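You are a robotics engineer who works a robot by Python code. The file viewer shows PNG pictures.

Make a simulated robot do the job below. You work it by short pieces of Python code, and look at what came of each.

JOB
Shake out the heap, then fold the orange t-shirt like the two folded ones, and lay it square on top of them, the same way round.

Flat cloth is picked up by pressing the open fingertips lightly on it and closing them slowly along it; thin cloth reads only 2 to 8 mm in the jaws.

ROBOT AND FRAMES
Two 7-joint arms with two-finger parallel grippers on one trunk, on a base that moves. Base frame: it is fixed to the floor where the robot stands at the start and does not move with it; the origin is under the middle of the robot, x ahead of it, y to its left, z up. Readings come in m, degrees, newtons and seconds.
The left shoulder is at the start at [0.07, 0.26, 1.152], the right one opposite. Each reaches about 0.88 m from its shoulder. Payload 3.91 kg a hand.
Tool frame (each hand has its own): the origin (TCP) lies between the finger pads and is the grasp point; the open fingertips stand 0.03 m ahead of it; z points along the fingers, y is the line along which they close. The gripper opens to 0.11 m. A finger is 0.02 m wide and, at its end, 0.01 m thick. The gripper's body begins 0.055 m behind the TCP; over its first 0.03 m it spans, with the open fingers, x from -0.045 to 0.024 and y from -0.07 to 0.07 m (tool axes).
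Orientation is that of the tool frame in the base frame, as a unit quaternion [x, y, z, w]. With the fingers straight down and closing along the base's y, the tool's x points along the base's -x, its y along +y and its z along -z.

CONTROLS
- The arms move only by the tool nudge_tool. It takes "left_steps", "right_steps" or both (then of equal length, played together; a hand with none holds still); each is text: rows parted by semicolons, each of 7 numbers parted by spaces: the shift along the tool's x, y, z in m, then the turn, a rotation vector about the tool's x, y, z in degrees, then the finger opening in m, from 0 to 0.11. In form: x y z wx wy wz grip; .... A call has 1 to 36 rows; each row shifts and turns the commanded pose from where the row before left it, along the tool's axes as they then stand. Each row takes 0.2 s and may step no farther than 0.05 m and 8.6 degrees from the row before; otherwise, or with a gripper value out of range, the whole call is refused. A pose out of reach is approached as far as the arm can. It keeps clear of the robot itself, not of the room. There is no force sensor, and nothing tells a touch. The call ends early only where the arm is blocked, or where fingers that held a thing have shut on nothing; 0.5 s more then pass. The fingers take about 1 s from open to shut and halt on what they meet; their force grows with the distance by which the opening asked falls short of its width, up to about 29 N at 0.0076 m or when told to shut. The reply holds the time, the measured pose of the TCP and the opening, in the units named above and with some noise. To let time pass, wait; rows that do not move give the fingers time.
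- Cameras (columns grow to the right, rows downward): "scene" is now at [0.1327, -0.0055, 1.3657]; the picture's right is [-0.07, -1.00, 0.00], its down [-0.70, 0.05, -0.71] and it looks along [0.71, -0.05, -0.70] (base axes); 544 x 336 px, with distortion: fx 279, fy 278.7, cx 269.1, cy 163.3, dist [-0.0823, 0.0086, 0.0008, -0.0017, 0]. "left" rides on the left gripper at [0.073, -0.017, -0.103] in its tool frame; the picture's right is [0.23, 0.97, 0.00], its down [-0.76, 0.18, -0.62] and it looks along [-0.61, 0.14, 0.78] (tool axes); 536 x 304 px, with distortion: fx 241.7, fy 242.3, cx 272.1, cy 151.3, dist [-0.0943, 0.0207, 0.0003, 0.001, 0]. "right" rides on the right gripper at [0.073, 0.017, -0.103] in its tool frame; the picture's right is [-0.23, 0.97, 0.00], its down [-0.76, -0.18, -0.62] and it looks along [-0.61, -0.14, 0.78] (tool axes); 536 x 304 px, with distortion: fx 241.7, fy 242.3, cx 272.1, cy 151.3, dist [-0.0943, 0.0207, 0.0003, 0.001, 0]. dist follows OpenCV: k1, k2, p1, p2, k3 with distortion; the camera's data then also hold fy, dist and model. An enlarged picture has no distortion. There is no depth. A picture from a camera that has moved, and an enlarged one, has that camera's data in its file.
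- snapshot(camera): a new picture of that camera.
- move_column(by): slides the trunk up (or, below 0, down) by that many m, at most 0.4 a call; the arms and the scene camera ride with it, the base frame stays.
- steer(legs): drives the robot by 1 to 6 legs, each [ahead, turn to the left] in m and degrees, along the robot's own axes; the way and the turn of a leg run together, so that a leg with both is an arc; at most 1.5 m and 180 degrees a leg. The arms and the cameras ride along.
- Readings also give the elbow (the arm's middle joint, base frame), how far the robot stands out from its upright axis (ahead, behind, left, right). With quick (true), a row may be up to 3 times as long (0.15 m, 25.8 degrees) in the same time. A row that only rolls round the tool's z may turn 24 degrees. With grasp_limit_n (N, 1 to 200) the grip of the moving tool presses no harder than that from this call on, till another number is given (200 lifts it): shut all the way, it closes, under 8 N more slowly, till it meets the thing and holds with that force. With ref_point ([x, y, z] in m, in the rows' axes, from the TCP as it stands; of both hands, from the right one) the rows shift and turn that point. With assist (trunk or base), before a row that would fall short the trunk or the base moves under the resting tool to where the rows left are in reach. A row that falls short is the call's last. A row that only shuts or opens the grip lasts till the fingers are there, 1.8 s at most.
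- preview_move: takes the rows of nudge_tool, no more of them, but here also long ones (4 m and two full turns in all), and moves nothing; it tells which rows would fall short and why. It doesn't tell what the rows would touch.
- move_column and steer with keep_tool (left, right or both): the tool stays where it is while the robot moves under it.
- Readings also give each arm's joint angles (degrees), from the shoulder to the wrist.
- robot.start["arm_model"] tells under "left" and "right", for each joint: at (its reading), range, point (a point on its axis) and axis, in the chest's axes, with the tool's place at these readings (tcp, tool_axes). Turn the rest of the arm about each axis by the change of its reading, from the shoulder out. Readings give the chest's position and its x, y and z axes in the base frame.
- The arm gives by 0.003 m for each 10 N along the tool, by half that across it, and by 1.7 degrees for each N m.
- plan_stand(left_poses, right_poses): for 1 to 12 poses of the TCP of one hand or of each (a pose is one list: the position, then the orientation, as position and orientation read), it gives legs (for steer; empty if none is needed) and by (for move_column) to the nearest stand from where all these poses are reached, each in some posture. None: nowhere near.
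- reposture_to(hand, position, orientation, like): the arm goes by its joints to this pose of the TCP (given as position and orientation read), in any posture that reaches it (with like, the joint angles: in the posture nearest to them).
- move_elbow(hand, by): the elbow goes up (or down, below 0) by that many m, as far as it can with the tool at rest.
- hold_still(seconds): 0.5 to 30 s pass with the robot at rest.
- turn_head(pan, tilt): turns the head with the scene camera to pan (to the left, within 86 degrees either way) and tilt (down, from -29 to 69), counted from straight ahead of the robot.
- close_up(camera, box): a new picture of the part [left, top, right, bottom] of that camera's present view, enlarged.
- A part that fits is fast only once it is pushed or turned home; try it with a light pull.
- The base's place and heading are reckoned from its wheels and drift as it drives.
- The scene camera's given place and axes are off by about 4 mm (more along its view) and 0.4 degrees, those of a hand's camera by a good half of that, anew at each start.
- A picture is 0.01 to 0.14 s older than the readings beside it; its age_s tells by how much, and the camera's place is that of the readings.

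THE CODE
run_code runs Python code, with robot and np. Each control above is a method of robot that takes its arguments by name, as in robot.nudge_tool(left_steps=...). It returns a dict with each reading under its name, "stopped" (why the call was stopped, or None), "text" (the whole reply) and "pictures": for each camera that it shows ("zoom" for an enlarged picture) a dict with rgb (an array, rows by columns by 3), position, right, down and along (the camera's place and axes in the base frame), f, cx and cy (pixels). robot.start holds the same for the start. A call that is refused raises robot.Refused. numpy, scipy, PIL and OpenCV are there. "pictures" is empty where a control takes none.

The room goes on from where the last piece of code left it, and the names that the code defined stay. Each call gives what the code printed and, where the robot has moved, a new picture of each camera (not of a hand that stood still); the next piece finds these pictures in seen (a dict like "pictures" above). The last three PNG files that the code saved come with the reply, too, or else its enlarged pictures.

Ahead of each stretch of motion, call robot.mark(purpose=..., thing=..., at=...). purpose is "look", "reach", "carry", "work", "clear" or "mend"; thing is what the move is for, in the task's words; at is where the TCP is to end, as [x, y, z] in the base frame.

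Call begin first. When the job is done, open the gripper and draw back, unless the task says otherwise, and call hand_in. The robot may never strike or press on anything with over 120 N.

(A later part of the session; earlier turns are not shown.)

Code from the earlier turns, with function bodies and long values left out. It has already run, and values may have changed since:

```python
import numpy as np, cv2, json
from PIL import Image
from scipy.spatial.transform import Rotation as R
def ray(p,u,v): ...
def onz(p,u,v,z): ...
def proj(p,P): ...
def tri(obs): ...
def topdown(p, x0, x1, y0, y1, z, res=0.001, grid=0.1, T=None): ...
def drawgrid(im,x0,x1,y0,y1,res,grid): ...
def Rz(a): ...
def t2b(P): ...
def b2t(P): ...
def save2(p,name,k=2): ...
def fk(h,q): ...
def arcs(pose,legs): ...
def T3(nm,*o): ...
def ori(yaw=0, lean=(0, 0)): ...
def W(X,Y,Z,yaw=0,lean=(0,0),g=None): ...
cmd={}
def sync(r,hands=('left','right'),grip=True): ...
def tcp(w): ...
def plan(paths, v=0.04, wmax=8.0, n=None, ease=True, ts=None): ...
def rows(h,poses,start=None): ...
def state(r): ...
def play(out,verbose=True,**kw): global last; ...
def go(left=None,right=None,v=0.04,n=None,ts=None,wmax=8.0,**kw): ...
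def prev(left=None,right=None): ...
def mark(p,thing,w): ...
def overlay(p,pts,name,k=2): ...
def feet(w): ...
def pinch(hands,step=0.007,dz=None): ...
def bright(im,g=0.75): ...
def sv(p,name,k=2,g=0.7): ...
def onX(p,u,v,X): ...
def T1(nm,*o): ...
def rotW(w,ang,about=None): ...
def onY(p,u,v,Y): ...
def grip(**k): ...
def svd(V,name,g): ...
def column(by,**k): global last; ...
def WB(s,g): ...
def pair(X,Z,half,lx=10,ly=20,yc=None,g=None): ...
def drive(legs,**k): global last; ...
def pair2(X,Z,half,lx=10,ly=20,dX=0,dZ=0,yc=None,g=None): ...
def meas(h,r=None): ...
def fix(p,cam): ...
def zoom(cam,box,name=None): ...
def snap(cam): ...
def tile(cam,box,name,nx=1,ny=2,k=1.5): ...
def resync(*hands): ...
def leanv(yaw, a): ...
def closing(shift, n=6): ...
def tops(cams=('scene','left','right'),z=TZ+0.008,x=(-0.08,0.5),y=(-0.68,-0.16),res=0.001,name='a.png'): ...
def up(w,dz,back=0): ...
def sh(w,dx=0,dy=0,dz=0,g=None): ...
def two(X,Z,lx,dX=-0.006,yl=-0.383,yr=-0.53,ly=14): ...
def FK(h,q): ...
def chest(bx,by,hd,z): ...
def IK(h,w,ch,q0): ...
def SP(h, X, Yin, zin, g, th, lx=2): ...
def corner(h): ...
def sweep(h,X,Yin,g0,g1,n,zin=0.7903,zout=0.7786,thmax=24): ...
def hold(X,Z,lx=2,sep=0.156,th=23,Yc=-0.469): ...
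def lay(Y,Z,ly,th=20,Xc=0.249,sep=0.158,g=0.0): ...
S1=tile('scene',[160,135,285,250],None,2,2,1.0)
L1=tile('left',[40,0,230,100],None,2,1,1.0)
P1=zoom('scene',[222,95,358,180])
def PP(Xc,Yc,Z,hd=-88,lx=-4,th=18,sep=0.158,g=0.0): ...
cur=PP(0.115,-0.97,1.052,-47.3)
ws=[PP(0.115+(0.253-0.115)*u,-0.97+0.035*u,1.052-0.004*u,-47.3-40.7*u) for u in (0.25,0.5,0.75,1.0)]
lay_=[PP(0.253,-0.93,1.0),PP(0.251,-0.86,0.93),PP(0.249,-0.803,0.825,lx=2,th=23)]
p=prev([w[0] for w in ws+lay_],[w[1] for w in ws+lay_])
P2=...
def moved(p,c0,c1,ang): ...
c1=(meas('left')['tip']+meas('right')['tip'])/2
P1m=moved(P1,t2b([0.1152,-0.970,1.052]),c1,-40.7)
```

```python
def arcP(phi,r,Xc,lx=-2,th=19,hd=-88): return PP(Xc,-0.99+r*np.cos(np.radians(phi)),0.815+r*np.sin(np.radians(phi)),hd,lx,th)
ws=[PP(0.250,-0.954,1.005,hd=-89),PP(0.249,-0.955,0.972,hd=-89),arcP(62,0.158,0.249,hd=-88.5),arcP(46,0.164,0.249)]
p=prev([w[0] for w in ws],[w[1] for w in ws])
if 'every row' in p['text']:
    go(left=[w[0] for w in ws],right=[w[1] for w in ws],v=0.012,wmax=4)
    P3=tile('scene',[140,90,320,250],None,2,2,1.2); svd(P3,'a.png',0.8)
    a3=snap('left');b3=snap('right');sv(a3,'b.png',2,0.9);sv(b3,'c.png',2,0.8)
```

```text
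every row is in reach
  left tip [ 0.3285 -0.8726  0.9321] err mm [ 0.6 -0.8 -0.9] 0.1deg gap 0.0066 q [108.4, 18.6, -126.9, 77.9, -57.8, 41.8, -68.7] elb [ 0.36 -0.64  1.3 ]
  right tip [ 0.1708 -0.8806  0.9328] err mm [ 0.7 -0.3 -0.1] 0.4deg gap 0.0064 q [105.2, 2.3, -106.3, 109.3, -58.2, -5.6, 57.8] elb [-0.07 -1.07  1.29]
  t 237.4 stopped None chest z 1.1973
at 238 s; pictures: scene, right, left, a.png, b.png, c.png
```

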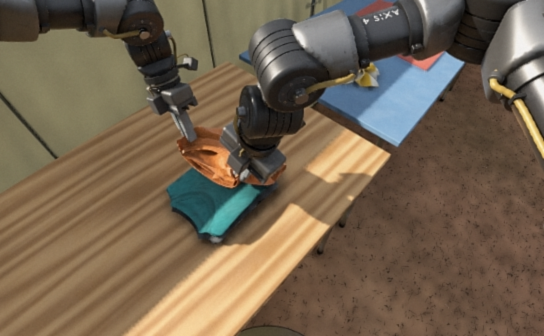

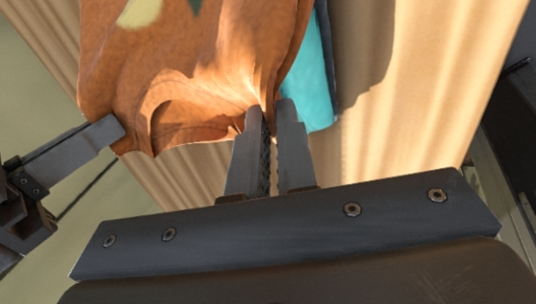

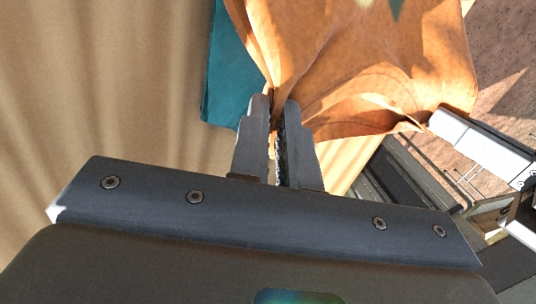

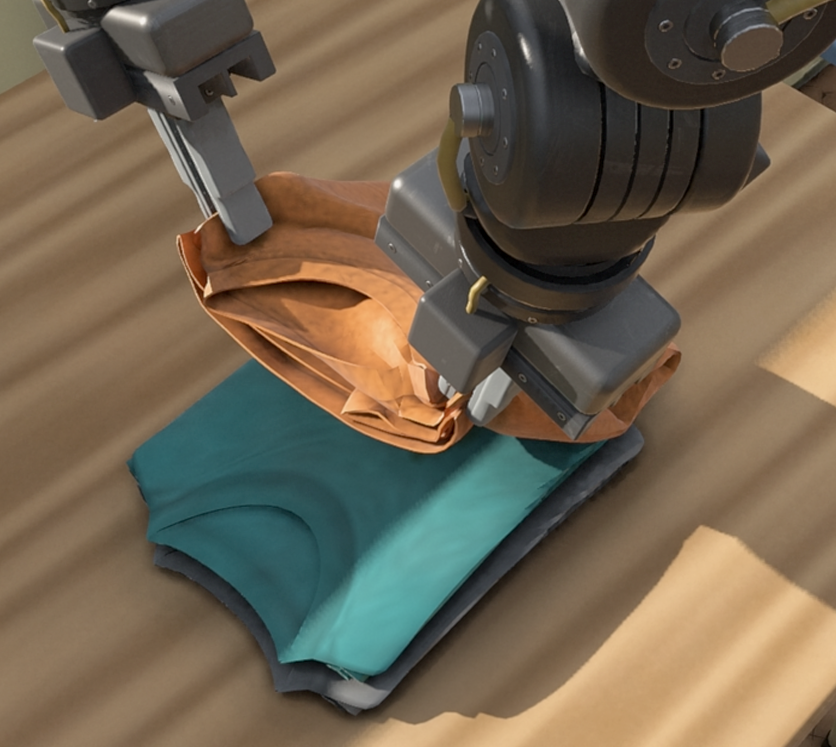

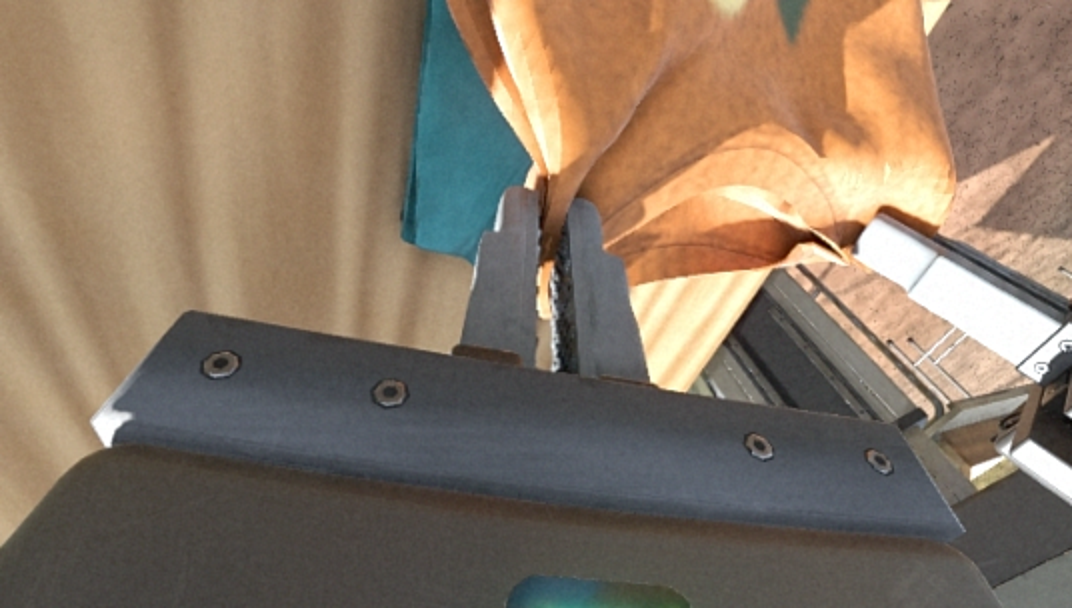

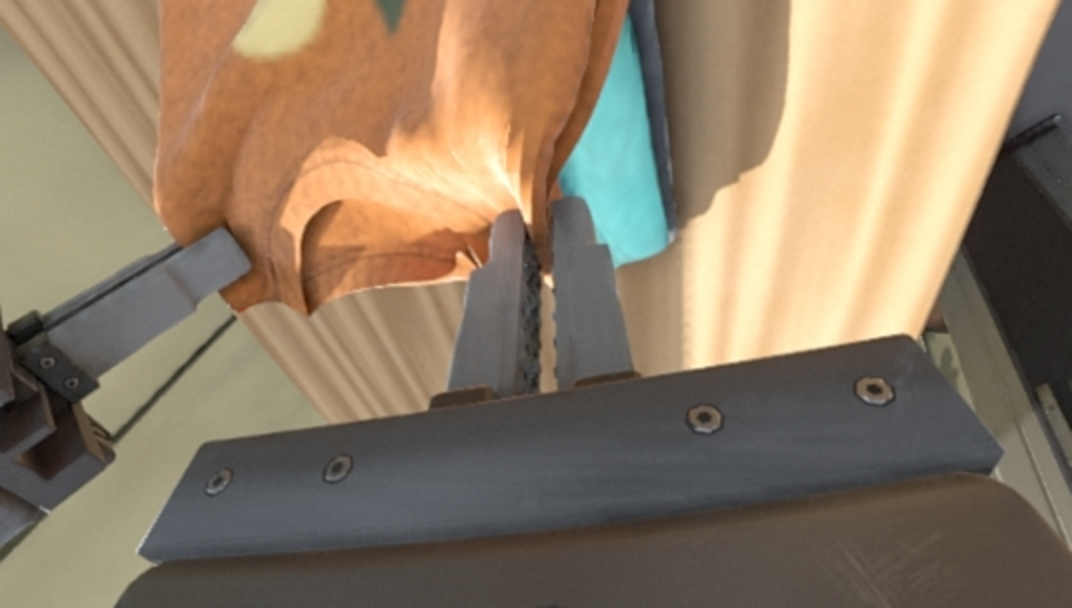

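```python
for z in (0.82,0.83,0.84): print(z,b2t(onz(P3,678,352,z)))
T1('chk neck near',(P3,279,660),(L1,285,219))
ws=[arcP(29,0.175,0.249,lx=0,th=21),PP(0.249,-0.808,0.853,lx=2,th=23)]
p=prev([w[0] for w in ws],[w[1] for w in ws])
if 'every row' in p['text']:
    go(left=[w[0] for w in ws],right=[w[1] for w in ws],v=0.012,wmax=4)
    P4=tile('scene',[140,90,320,250],None,2,2,1.2); svd(P4,'a.png',0.8)
    a4=snap('left');b4=snap('right');sv(a4,'b.png',2,0.9);sv(b4,'c.png',2,0.8)
```

```text
0.82 [ 0.1675 -1.0284  0.82  ]
0.83 [ 0.1628 -1.0223  0.83  ]
0.84 [ 0.1581 -1.0162  0.84  ]
chk neck near [ 0.1934 -0.7567  0.8042] [0.0001, 0.0001]
every row is in reach
  left tip [ 0.3284 -0.8041  0.8521] err mm [ 0.5 -0.3 -0.9] 0.2deg gap 0.0066 q [100.4, 32.0, -125.8, 89.9, -50.2, 30.4, -70.1] elb [ 0.41 -0.57  1.24]
  right tip [ 0.1705 -0.8131  0.853 ] err mm [ 0.4 -0.8 -0. ] 0.1deg gap 0.0064 q [96.9, -10.1, -112.6, 110.2, -58.6, -23.7, 67.9] elb [-0.01 -1.01  1.23]
  t 240.1 stopped None chest z 1.1979
at 240 s; pictures: scene, right, left, a.png, b.png, c.png
```

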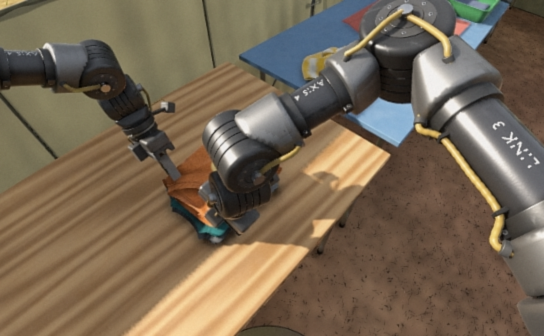

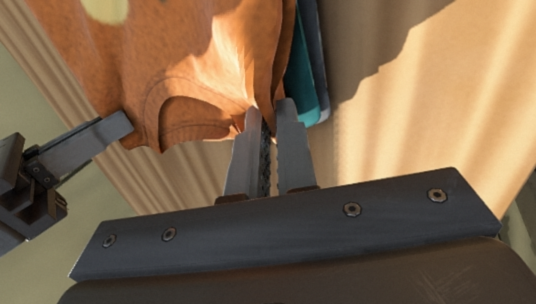

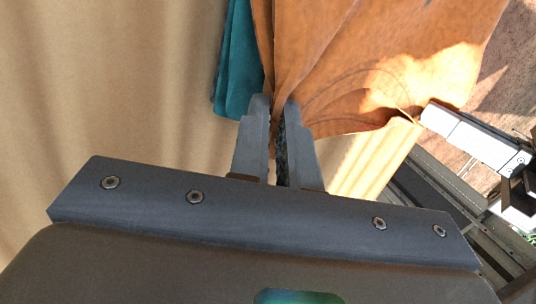

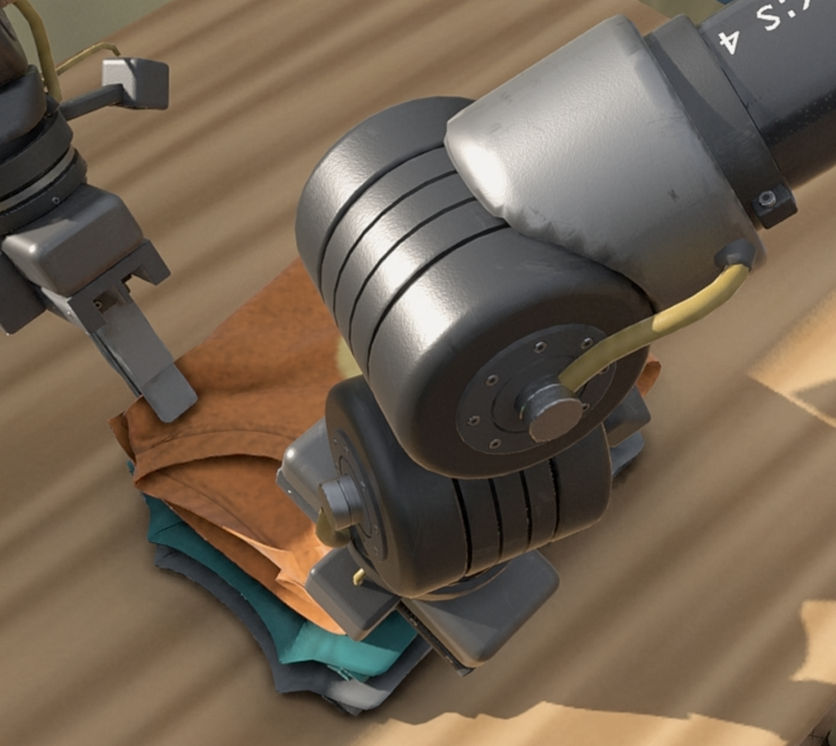

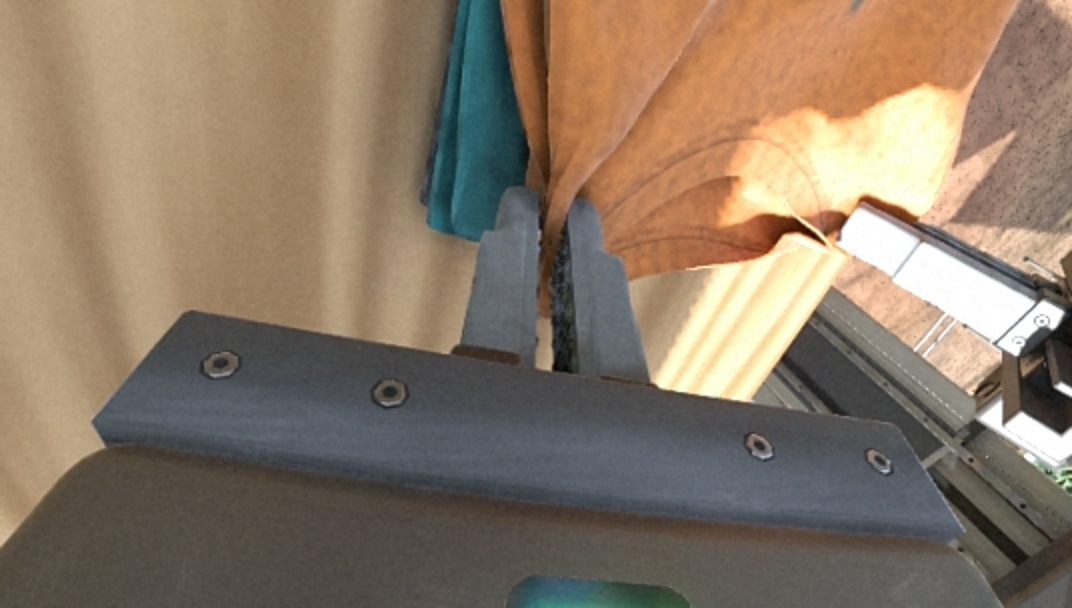

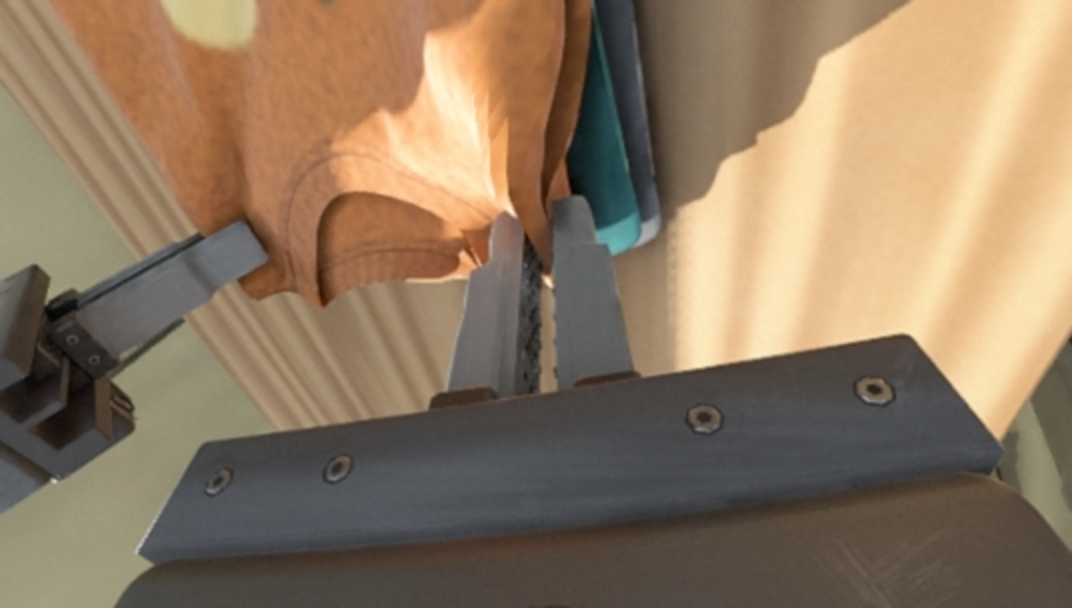

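```python
for z in (0.82,0.83): print(z,b2t(onz(P4,660,365,z)))
ws=[PP(0.249,-0.799,0.838,lx=2,th=24,sep=0.16),PP(0.249,-0.797,0.821,lx=2,th=25,sep=0.161)]
p=prev([w[0] for w in ws],[w[1] for w in ws])
if 'every row' in p['text']:
    go(left=[w[0] for w in ws],right=[w[1] for w in ws],v=0.008,wmax=4)
    P5=tile('scene',[140,110,320,260],None,2,2,1.2); svd(P5,'a.png',0.8)
    a5=snap('left');b5=snap('right');sv(a5,'b.png',2,0.9);sv(b5,'c.png',2,0.8)
```

```text
0.82 [ 0.1693 -1.0148  0.82  ]
0.83 [ 0.1646 -1.0089  0.83  ]
every row is in reach
  left tip [ 0.3301 -0.794   0.8277] err mm [ 0.7 -1.3  6.7] 0.6deg gap 0.0071 q [97.0, 33.0, -126.5, 87.3, -48.2, 31.3, -73.0] elb [ 0.41 -0.57  1.22]
  right tip [ 0.1684 -0.8011  0.8275] err mm [-0.2  0.2  6.5] 0.9deg gap 0.0068 q [92.8, -11.5, -115.3, 109.9, -57.1, -30.8, 67.8] elb [-0.01 -1.    1.2 ]
  t 241.7 stopped None chest z 1.1984
at 242 s; pictures: scene, right, left, a.png, b.png, c.png
```

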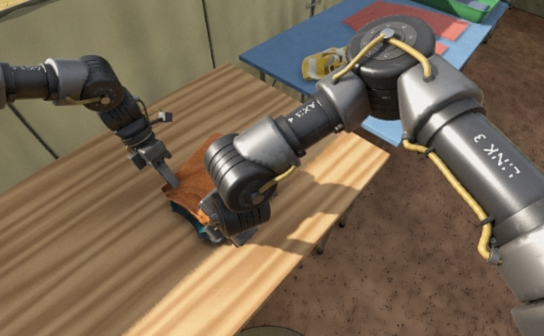

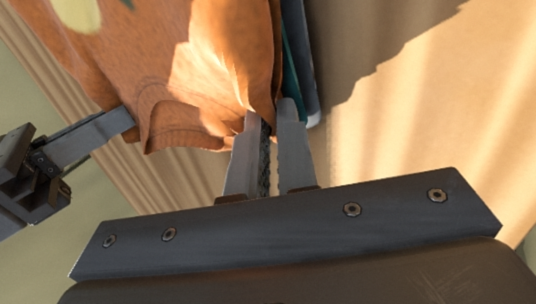

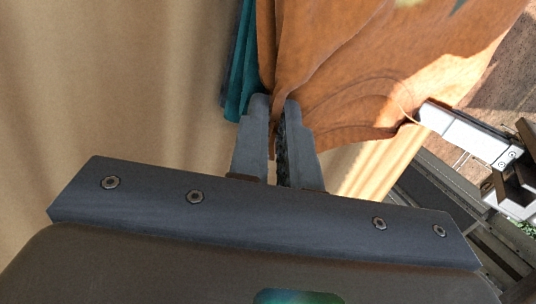

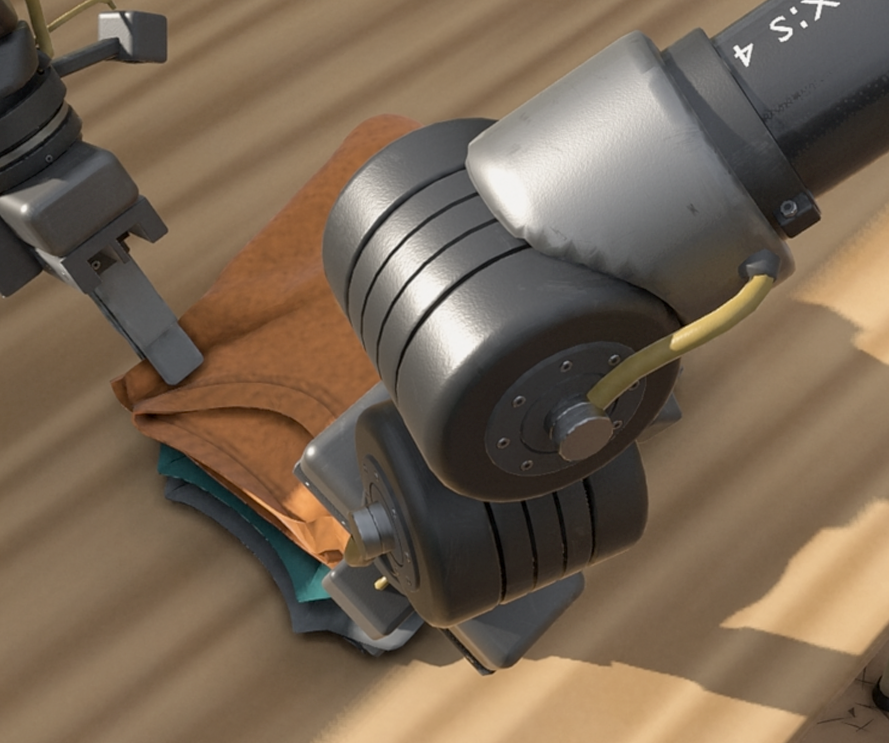

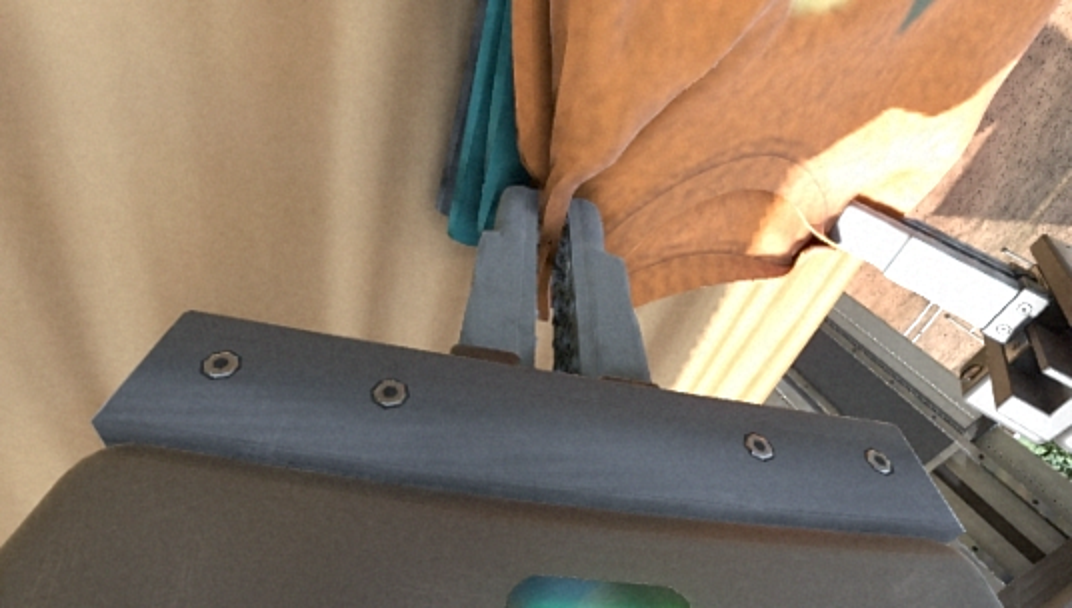

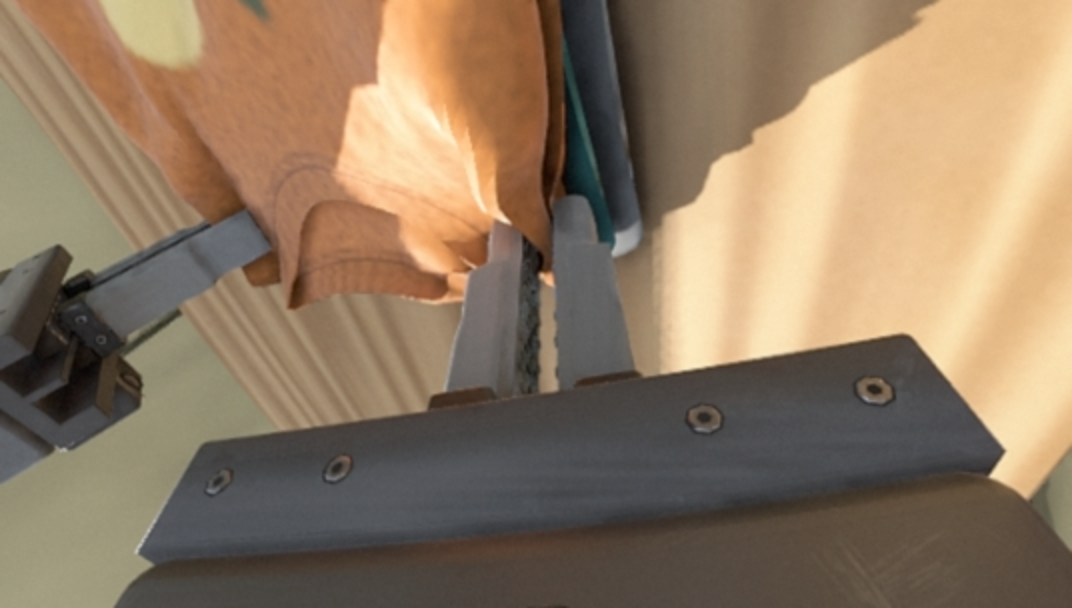

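```python
ws=[PP(0.249,-0.797,0.831,lx=2,th=25,sep=0.161),PP(0.249,-0.797,0.834,lx=2,th=25,sep=0.166,g=0.018),PP(0.249,-0.797,0.838,lx=2,th=25,sep=0.176,g=0.03)]
mark('clear','orange t-shirt',ws[-1][1])
play({'left':[ws[0][0],ws[0][0],ws[1][0],ws[2][0],ws[2][0]],'right':[ws[0][1],ws[0][1],ws[1][1],ws[2][1],ws[2][1]]},grasp_limit_n=200)
P6=tile('scene',[150,120,300,260],None,2,2,1.2); svd(P6,'a.png',0.8)
a6=tile('left',[170,0,460,190],None,2,2,1.0);b6=tile('right',[70,0,360,190],None,2,2,1.0);svd(a6,'b.png',0.9);svd(b6,'c.png',0.8)
```

```text
left tip [ 0.3384 -0.7925  0.8374] err mm [ 1.5 -0.1 -0.6] 0.1deg gap 0.0304 q [98.5, 33.3, -126.7, 87.3, -49.4, 32.3, -73.6] elb [ 0.41 -0.56  1.23]
  right tip [ 0.1618 -0.8023  0.8377] err mm [ 0.7 -0.7 -0.3] 0.2deg gap 0.0305 q [94.9, -11.3, -114.8, 112.3, -57.8, -29.5, 70.4] elb [-0.01 -1.    1.22]
  t 243.5 stopped None chest z 1.1984
at 244 s; pictures: scene, right, left, a.png, b.png, c.png
```

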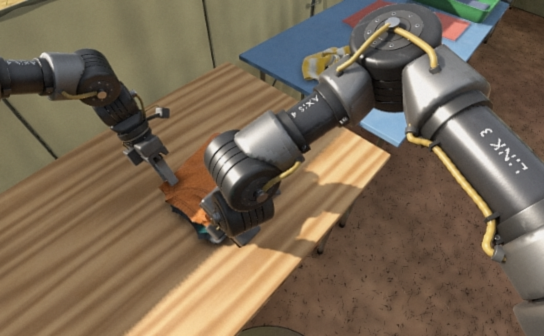

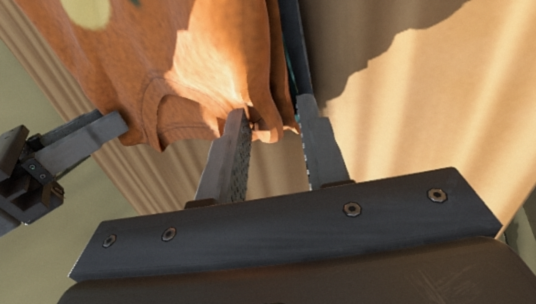

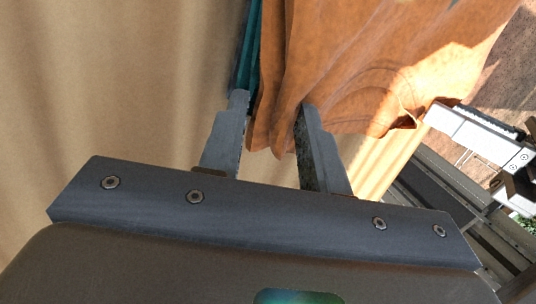

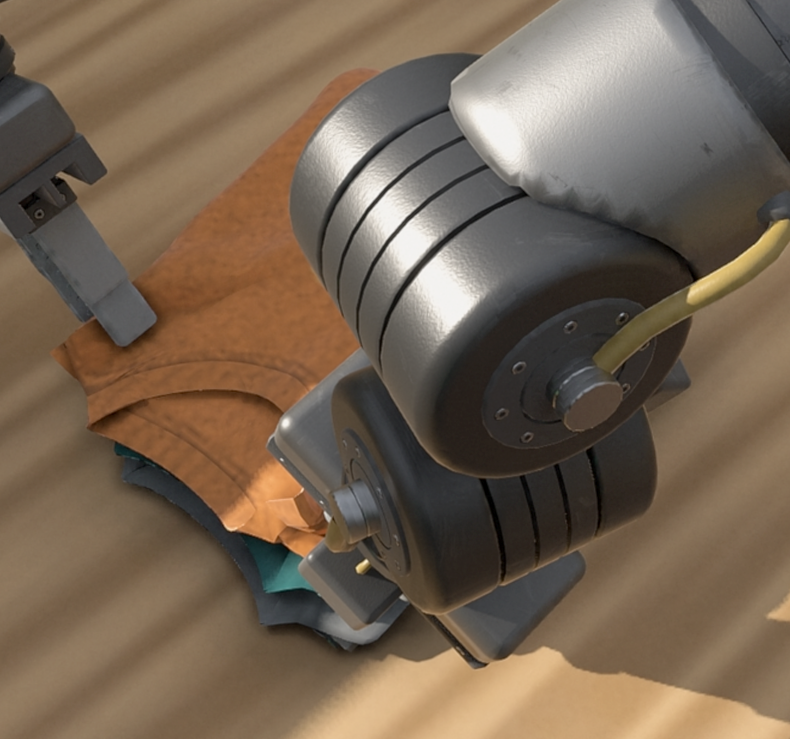

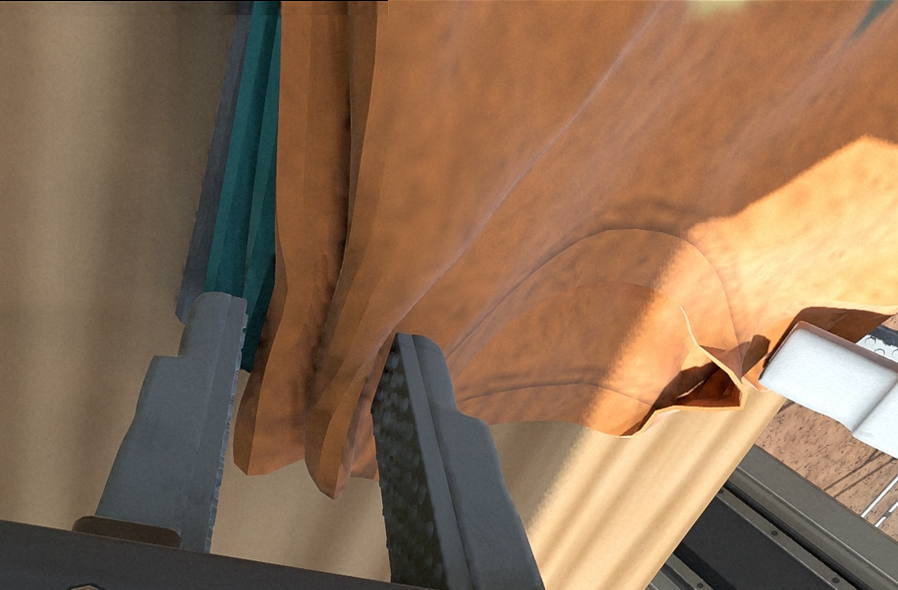

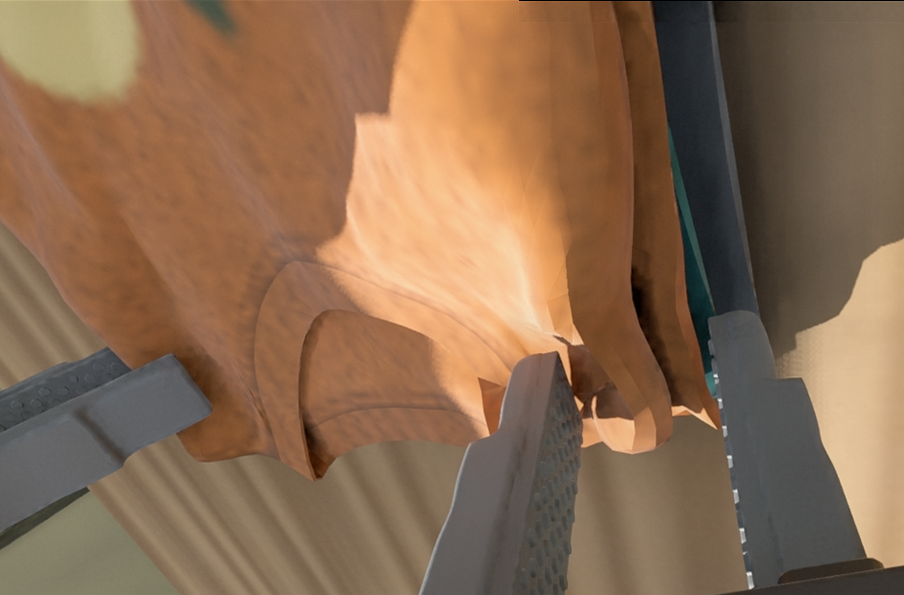

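```python
w1=PP(0.249,-0.797,0.838,lx=2,th=25,sep=0.206,g=0.03); w2=PP(0.249,-0.798,0.845,lx=2,th=25,sep=0.24,g=0.03)
l3=W(0.385,-0.81,0.90,92,(-22,-8),0.03); r3=W(0.11,-0.84,0.90,-268,(22,-6),0.03)
l4=W(0.385,-0.86,0.97,92,(-16,-16),0.03); r4=W(0.09,-0.97,0.98,-268,(20,-8),0.03)
p=prev([w1[0],w2[0],l3,l4],[w1[1],w2[1],r3,r4])
if 'every row' in p['text']:
    mark('clear','orange t-shirt',r4)
    go(left=[w1[0],w2[0],l3,l4],right=[w1[1],w2[1],r3,r4],ts=[3,2.5,3,4.5],n=14)
    S7=tile('scene',[150,115,300,255],None,2,2,1.3); svd(S7,'a.png',0.8)
    a7=tile('left',[150,0,530,200],None,2,2,1.1);b7=tile('right',[10,0,390,200],None,2,2,1.1);svd(a7,'b.png',0.9);svd(b7,'c.png',0.8)
```

```text
every row is in reach
  left tip [ 0.3862 -0.8604  0.9689] err mm [ 1.2 -0.4 -1.1] 0.1deg gap 0.0304 q [109.1, 35.7, -117.0, 86.9, -55.1, 29.0, -73.5] elb [ 0.41 -0.54  1.29]
  right tip [ 0.0906 -0.9708  0.9795] err mm [ 0.6 -0.8 -0.5] 0.3deg gap 0.0305 q [114.5, 14.6, -108.6, 125.5, -64.2, -8.8, 60.5] elb [-0.14 -1.1   1.34]
  t 247.0 stopped None chest z 1.1975
at 247 s; pictures: scene, right, left, a.png, b.png, c.png
```

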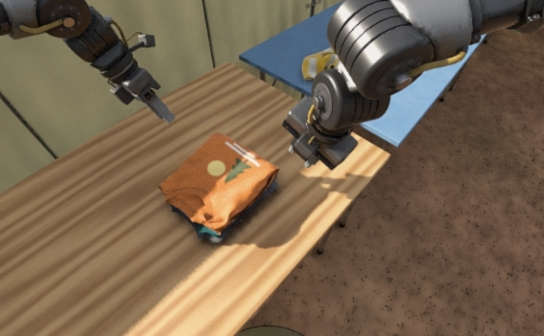

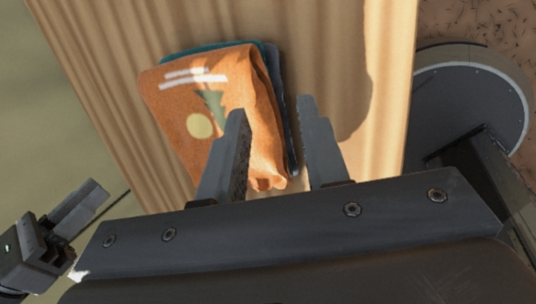

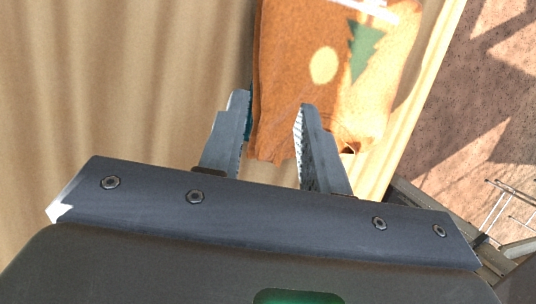

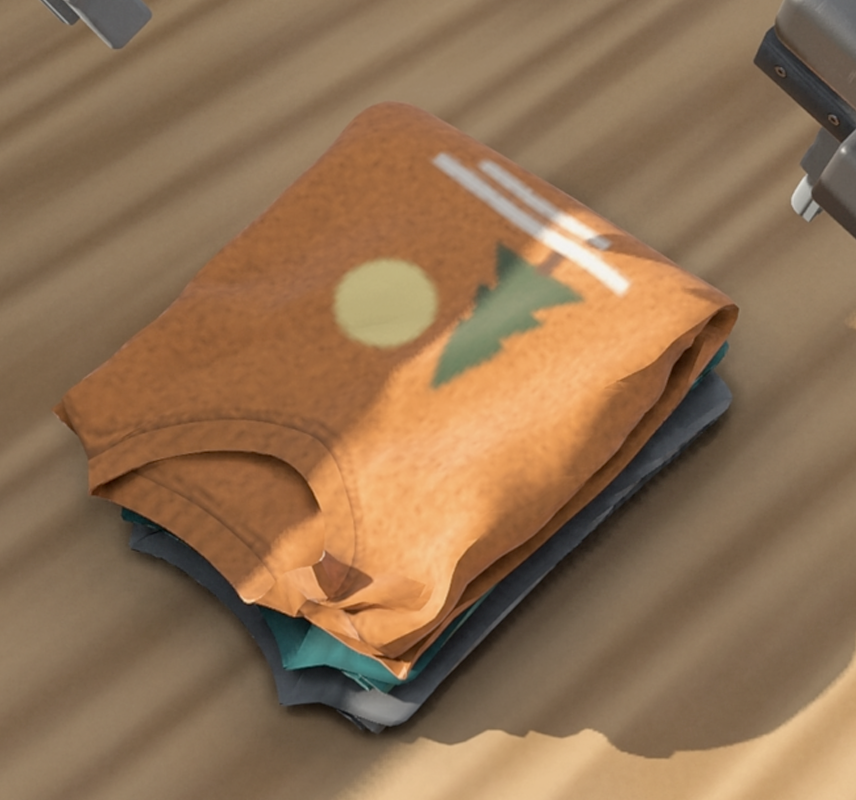

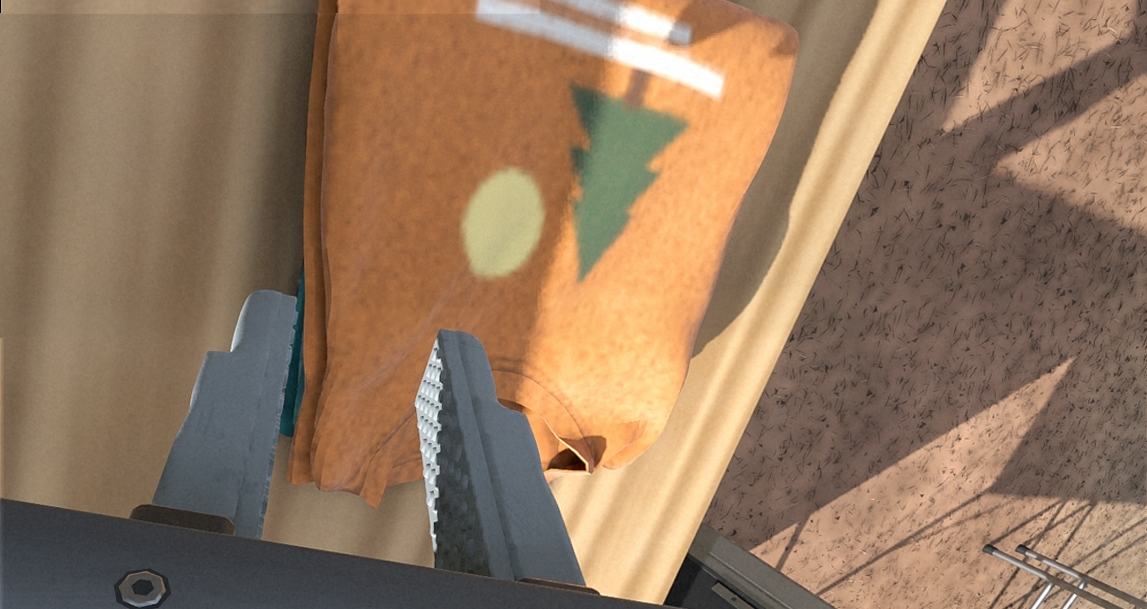

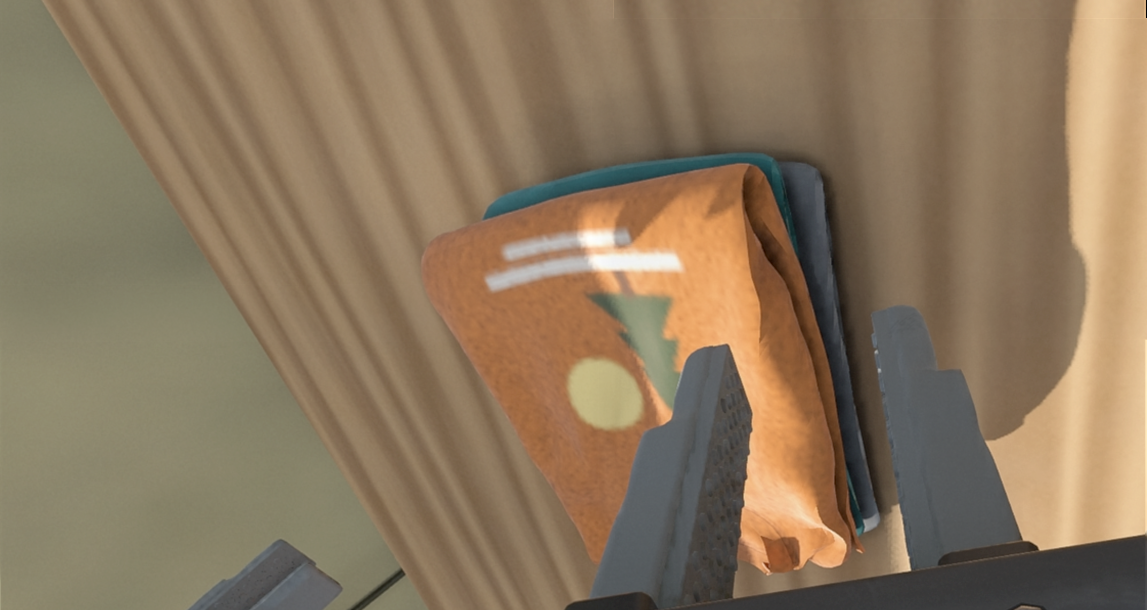

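```python
T1('sun',(S7,385,303),(a7,503,222),(b7,604,394))
T1('tree top',(S7,433,387),(a7,582,281))
T1('tree L',(S7,499,243),(a7,571,84),(b7,588,293))
T1('tree R',(S7,583,298),(a7,688,124),(b7,672,299))
T1('bar near',(S7,625,288),(a7,721,87),(b7,680,262))
T1('bar far',(S7,436,159),(a7,477,8),(b7,489,284))
T1('near fold corner',(S7,736,308),(b7,750,165),(a7,797,35))
T1('far fold corner',(S7,385,103),(b7,424,255))
T1('hem far',(S7,56,412),(a7,292,483))
T1('neck far',(S7,92,496),(a7,376,506))
T1('hem near',(S7,405,678),(b7,862,552))
T1('curl',(S7,298,614),(a7,590,472),(b7,768,574))
T1('teal near fold corner',(S7,727,349),(b7,770,157))
T1('grey near fold corner',(S7,731,398),(b7,818,168))
T1('teal neck near chk',(S7,284,667),(L1,285,219))
ims=[bright(topdown(V,0.10,0.42,-1.04,-0.71,0.84,0.0006,grid=0.05,T=t2b),0.8) for V in (S7,a7,b7)]
Image.fromarray(np.hstack(ims)).save('a.png')
zc=zoom('scene',[185,195,240,245]); sv(zc,'b.png',2,0.9)
zr=zoom('right',[235,140,305,200]); sv(zr,'c.png',2,1.0)
```

```text
sun [ 0.2808 -0.8926  0.8406] [0.0023, 0.0018, 0.001]
tree top [ 0.23   -0.8759  0.8408] [0.0013, 0.0013]
tree L [ 0.268  -0.9499  0.8413] [0.0015, 0.001, 0.0008]
tree R [ 0.2115 -0.9482  0.8514] [0.001, 0.0007, 0.0004]
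bar near [ 0.2017 -0.9648  0.8517] [0.0011, 0.0008, 0.0005]
bar far [ 0.3216 -0.9604  0.8505] [0.0018, 0.0011, 0.0011]
near fold corner [ 0.1627 -0.9969  0.8419] [0.0021, 0.0025, 0.0014]
far fold corner [ 0.3825 -0.9754  0.8326] [0.0001, 0.0001]
hem far [ 0.3471 -0.7587  0.8288] [0.0002, 0.0002]
neck far [ 0.2999 -0.7465  0.8283] [0.0012, 0.0012]
hem near [ 0.1476 -0.783   0.8234] [0.0015, 0.0015]
curl [ 0.1922 -0.7768  0.8462] [0.0104, 0.007, 0.0089]
teal near fold corner [ 0.1705 -0.997   0.8023] [0.0017, 0.0017]
grey near fold corner [ 0.157  -0.9872  0.7833] [0.0, 0.0]
teal neck near chk [ 0.1935 -0.7564  0.804 ] [0.0003, 0.0003]
at 247 s; pictures: a.png, b.png, c.png
```

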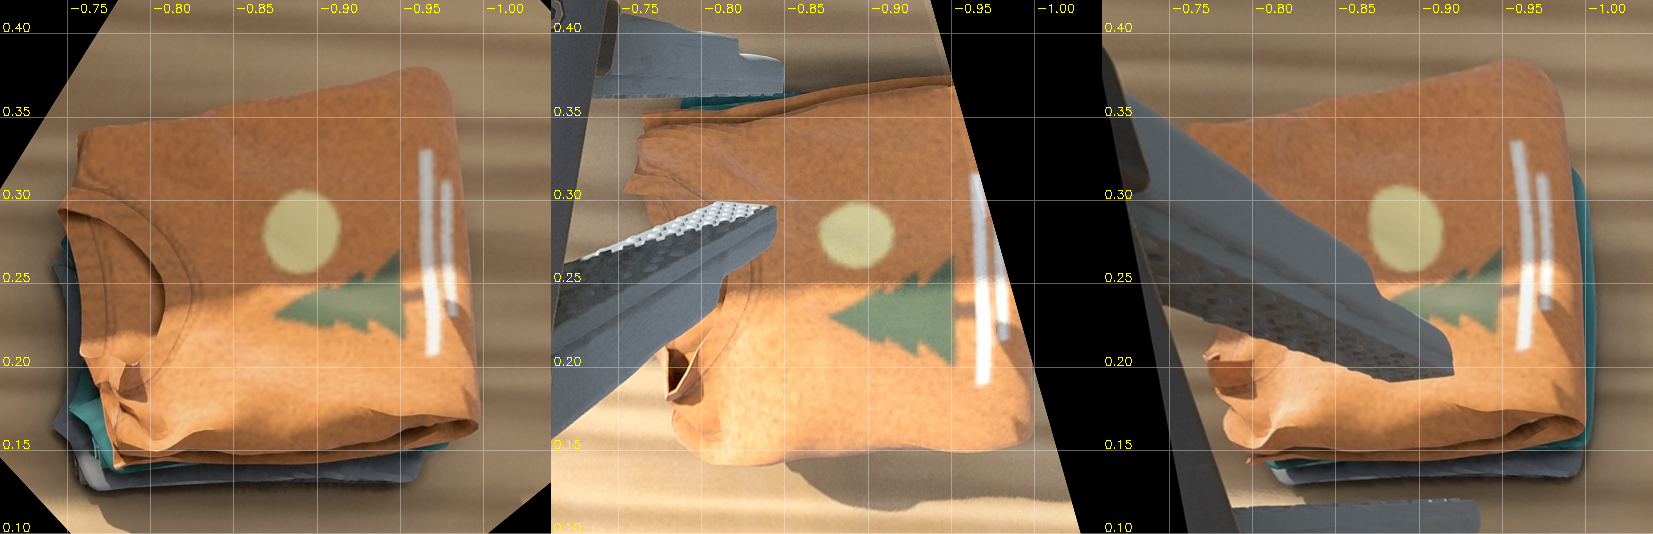

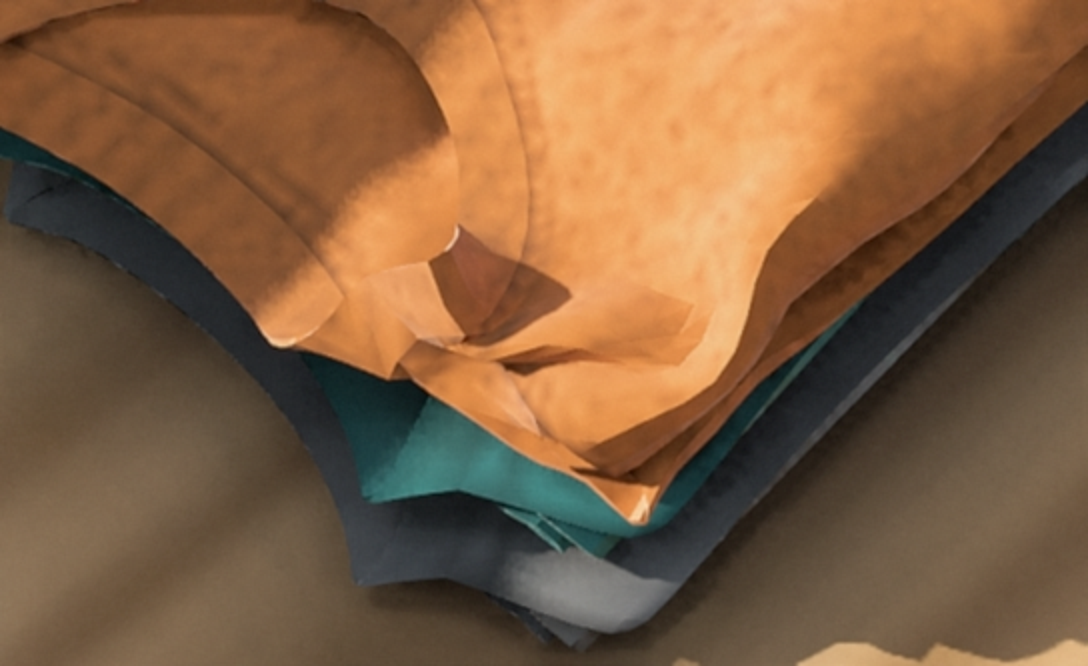

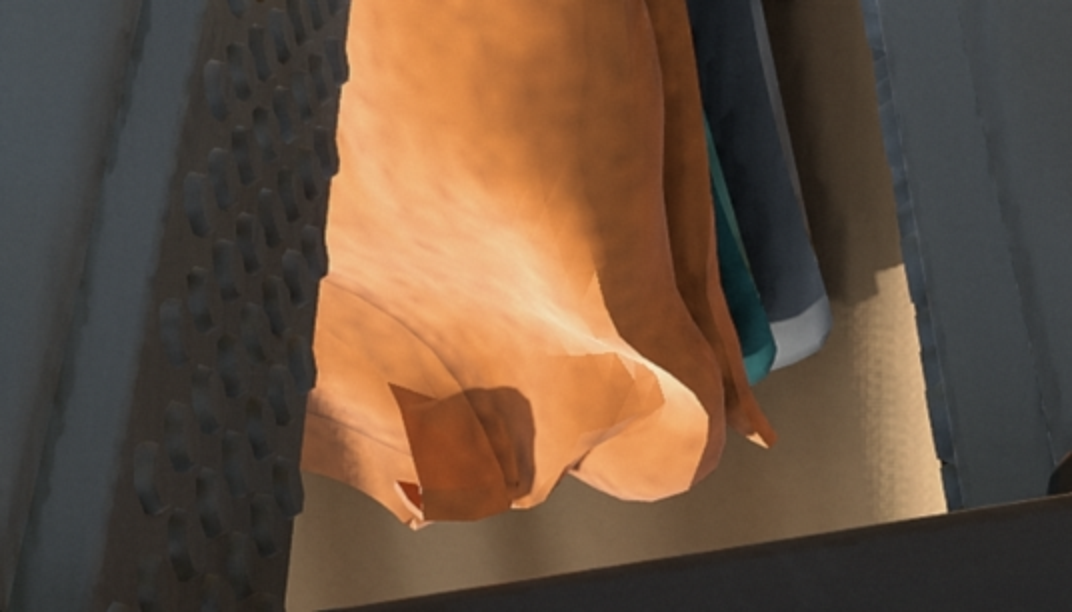

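```python
zl=zoom('left',[310,120,385,170]); sv(zl,'a.png',2,1.3)
zc=zoom('scene',[188,205,228,235]); sv(zc,'b.png',2,1.0)
zr=zoom('right',[245,165,295,198]); sv(zr,'c.png',2,1.0)
```

```text
at 247 s; pictures: a.png, b.png, c.png
```

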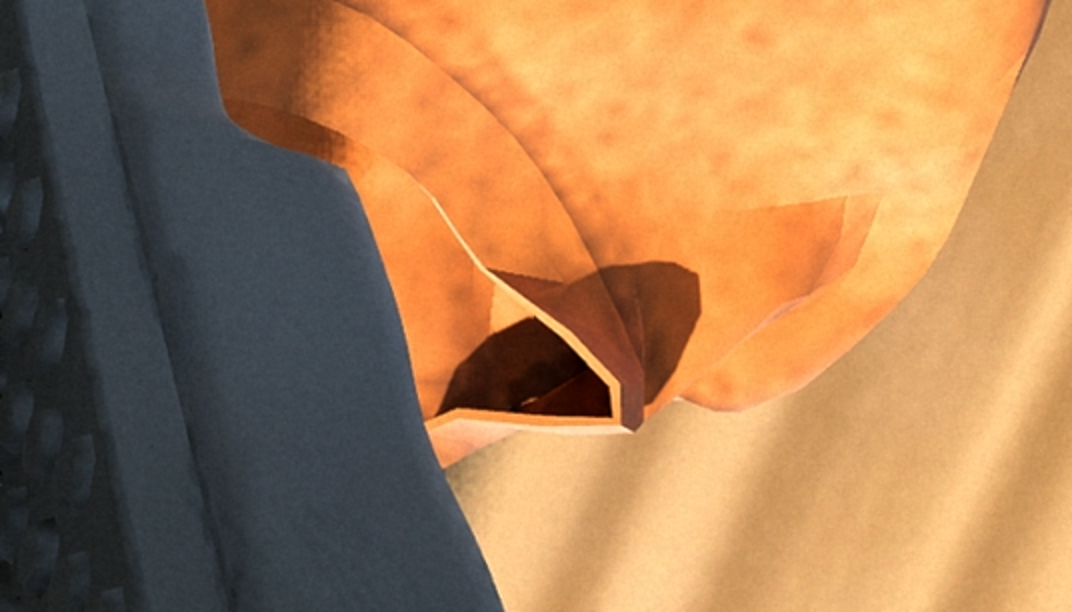

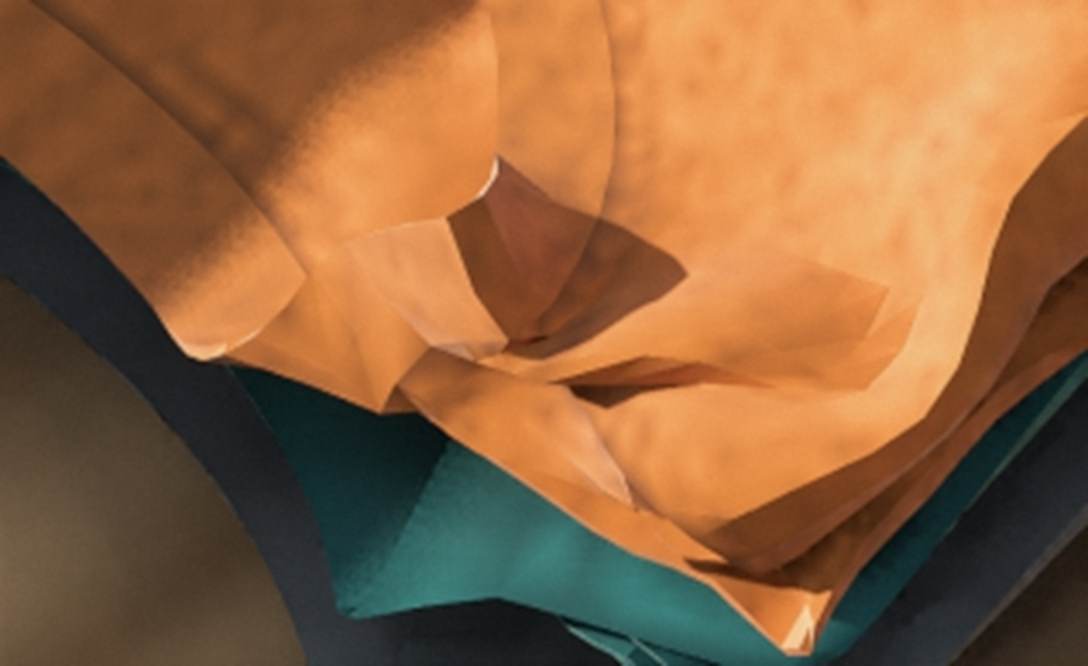

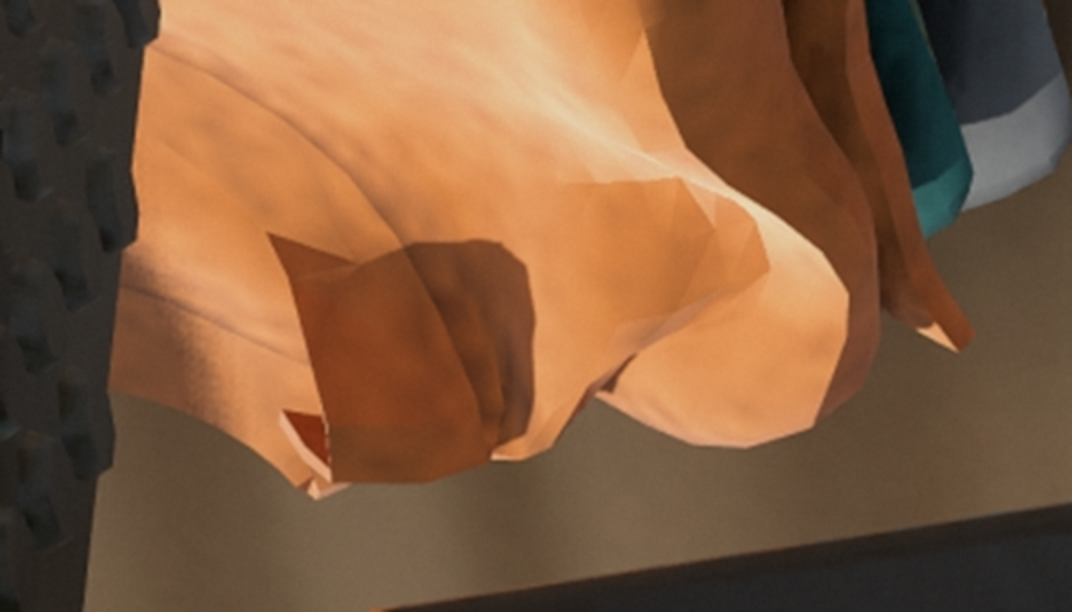

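```python
T3('band kink front',(zl,487,268),(zc,497,157),(zr,268,233))
T3('neck point top',(zl,622,424),(zc,446,217),(zr,331,482))
T3('back band',(zl,456,411),(zc,347,241),(zr,281,413))
T3('seam base',(zc,508,343),(zr,492,458))
T3('back band low',(zc,205,357),(zr,316,497))
T3('dent',(zl,846,197),(zc,888,288),(zr,680,179))
T3('shoulder edge',(zc,925,418),(zr,848,293))
T3('shoulder corner',(zc,718,530),(zr,748,447))
T3('hem corner',(zc,800,655),(zr,958,350))
```

```text
band kink front [ 0.207  -0.7956  0.8343] [0.0009, 0.0013, 0.0011]
neck point top [ 0.1954 -0.7839  0.8525] [0.0009, 0.0013, 0.001]
back band [ 0.208  -0.7781  0.8386] [0.001, 0.0013, 0.0009]
seam base [ 0.1854 -0.7802  0.8424] [0.0006, 0.0006]
back band low [ 0.213  -0.7603  0.8297] [0.0002, 0.0002]
dent [ 0.1626 -0.8117  0.841 ] [0.0009, 0.0012, 0.001]
shoulder edge [ 0.1488 -0.8033  0.8425] [0.0008, 0.0008]
shoulder corner [ 0.1594 -0.7826  0.8385] [0.0034, 0.0034]
hem corner [ 0.1476 -0.7821  0.8234] [0.0012, 0.0012]
at 247 s; pictures: none, as the robot has not moved
```

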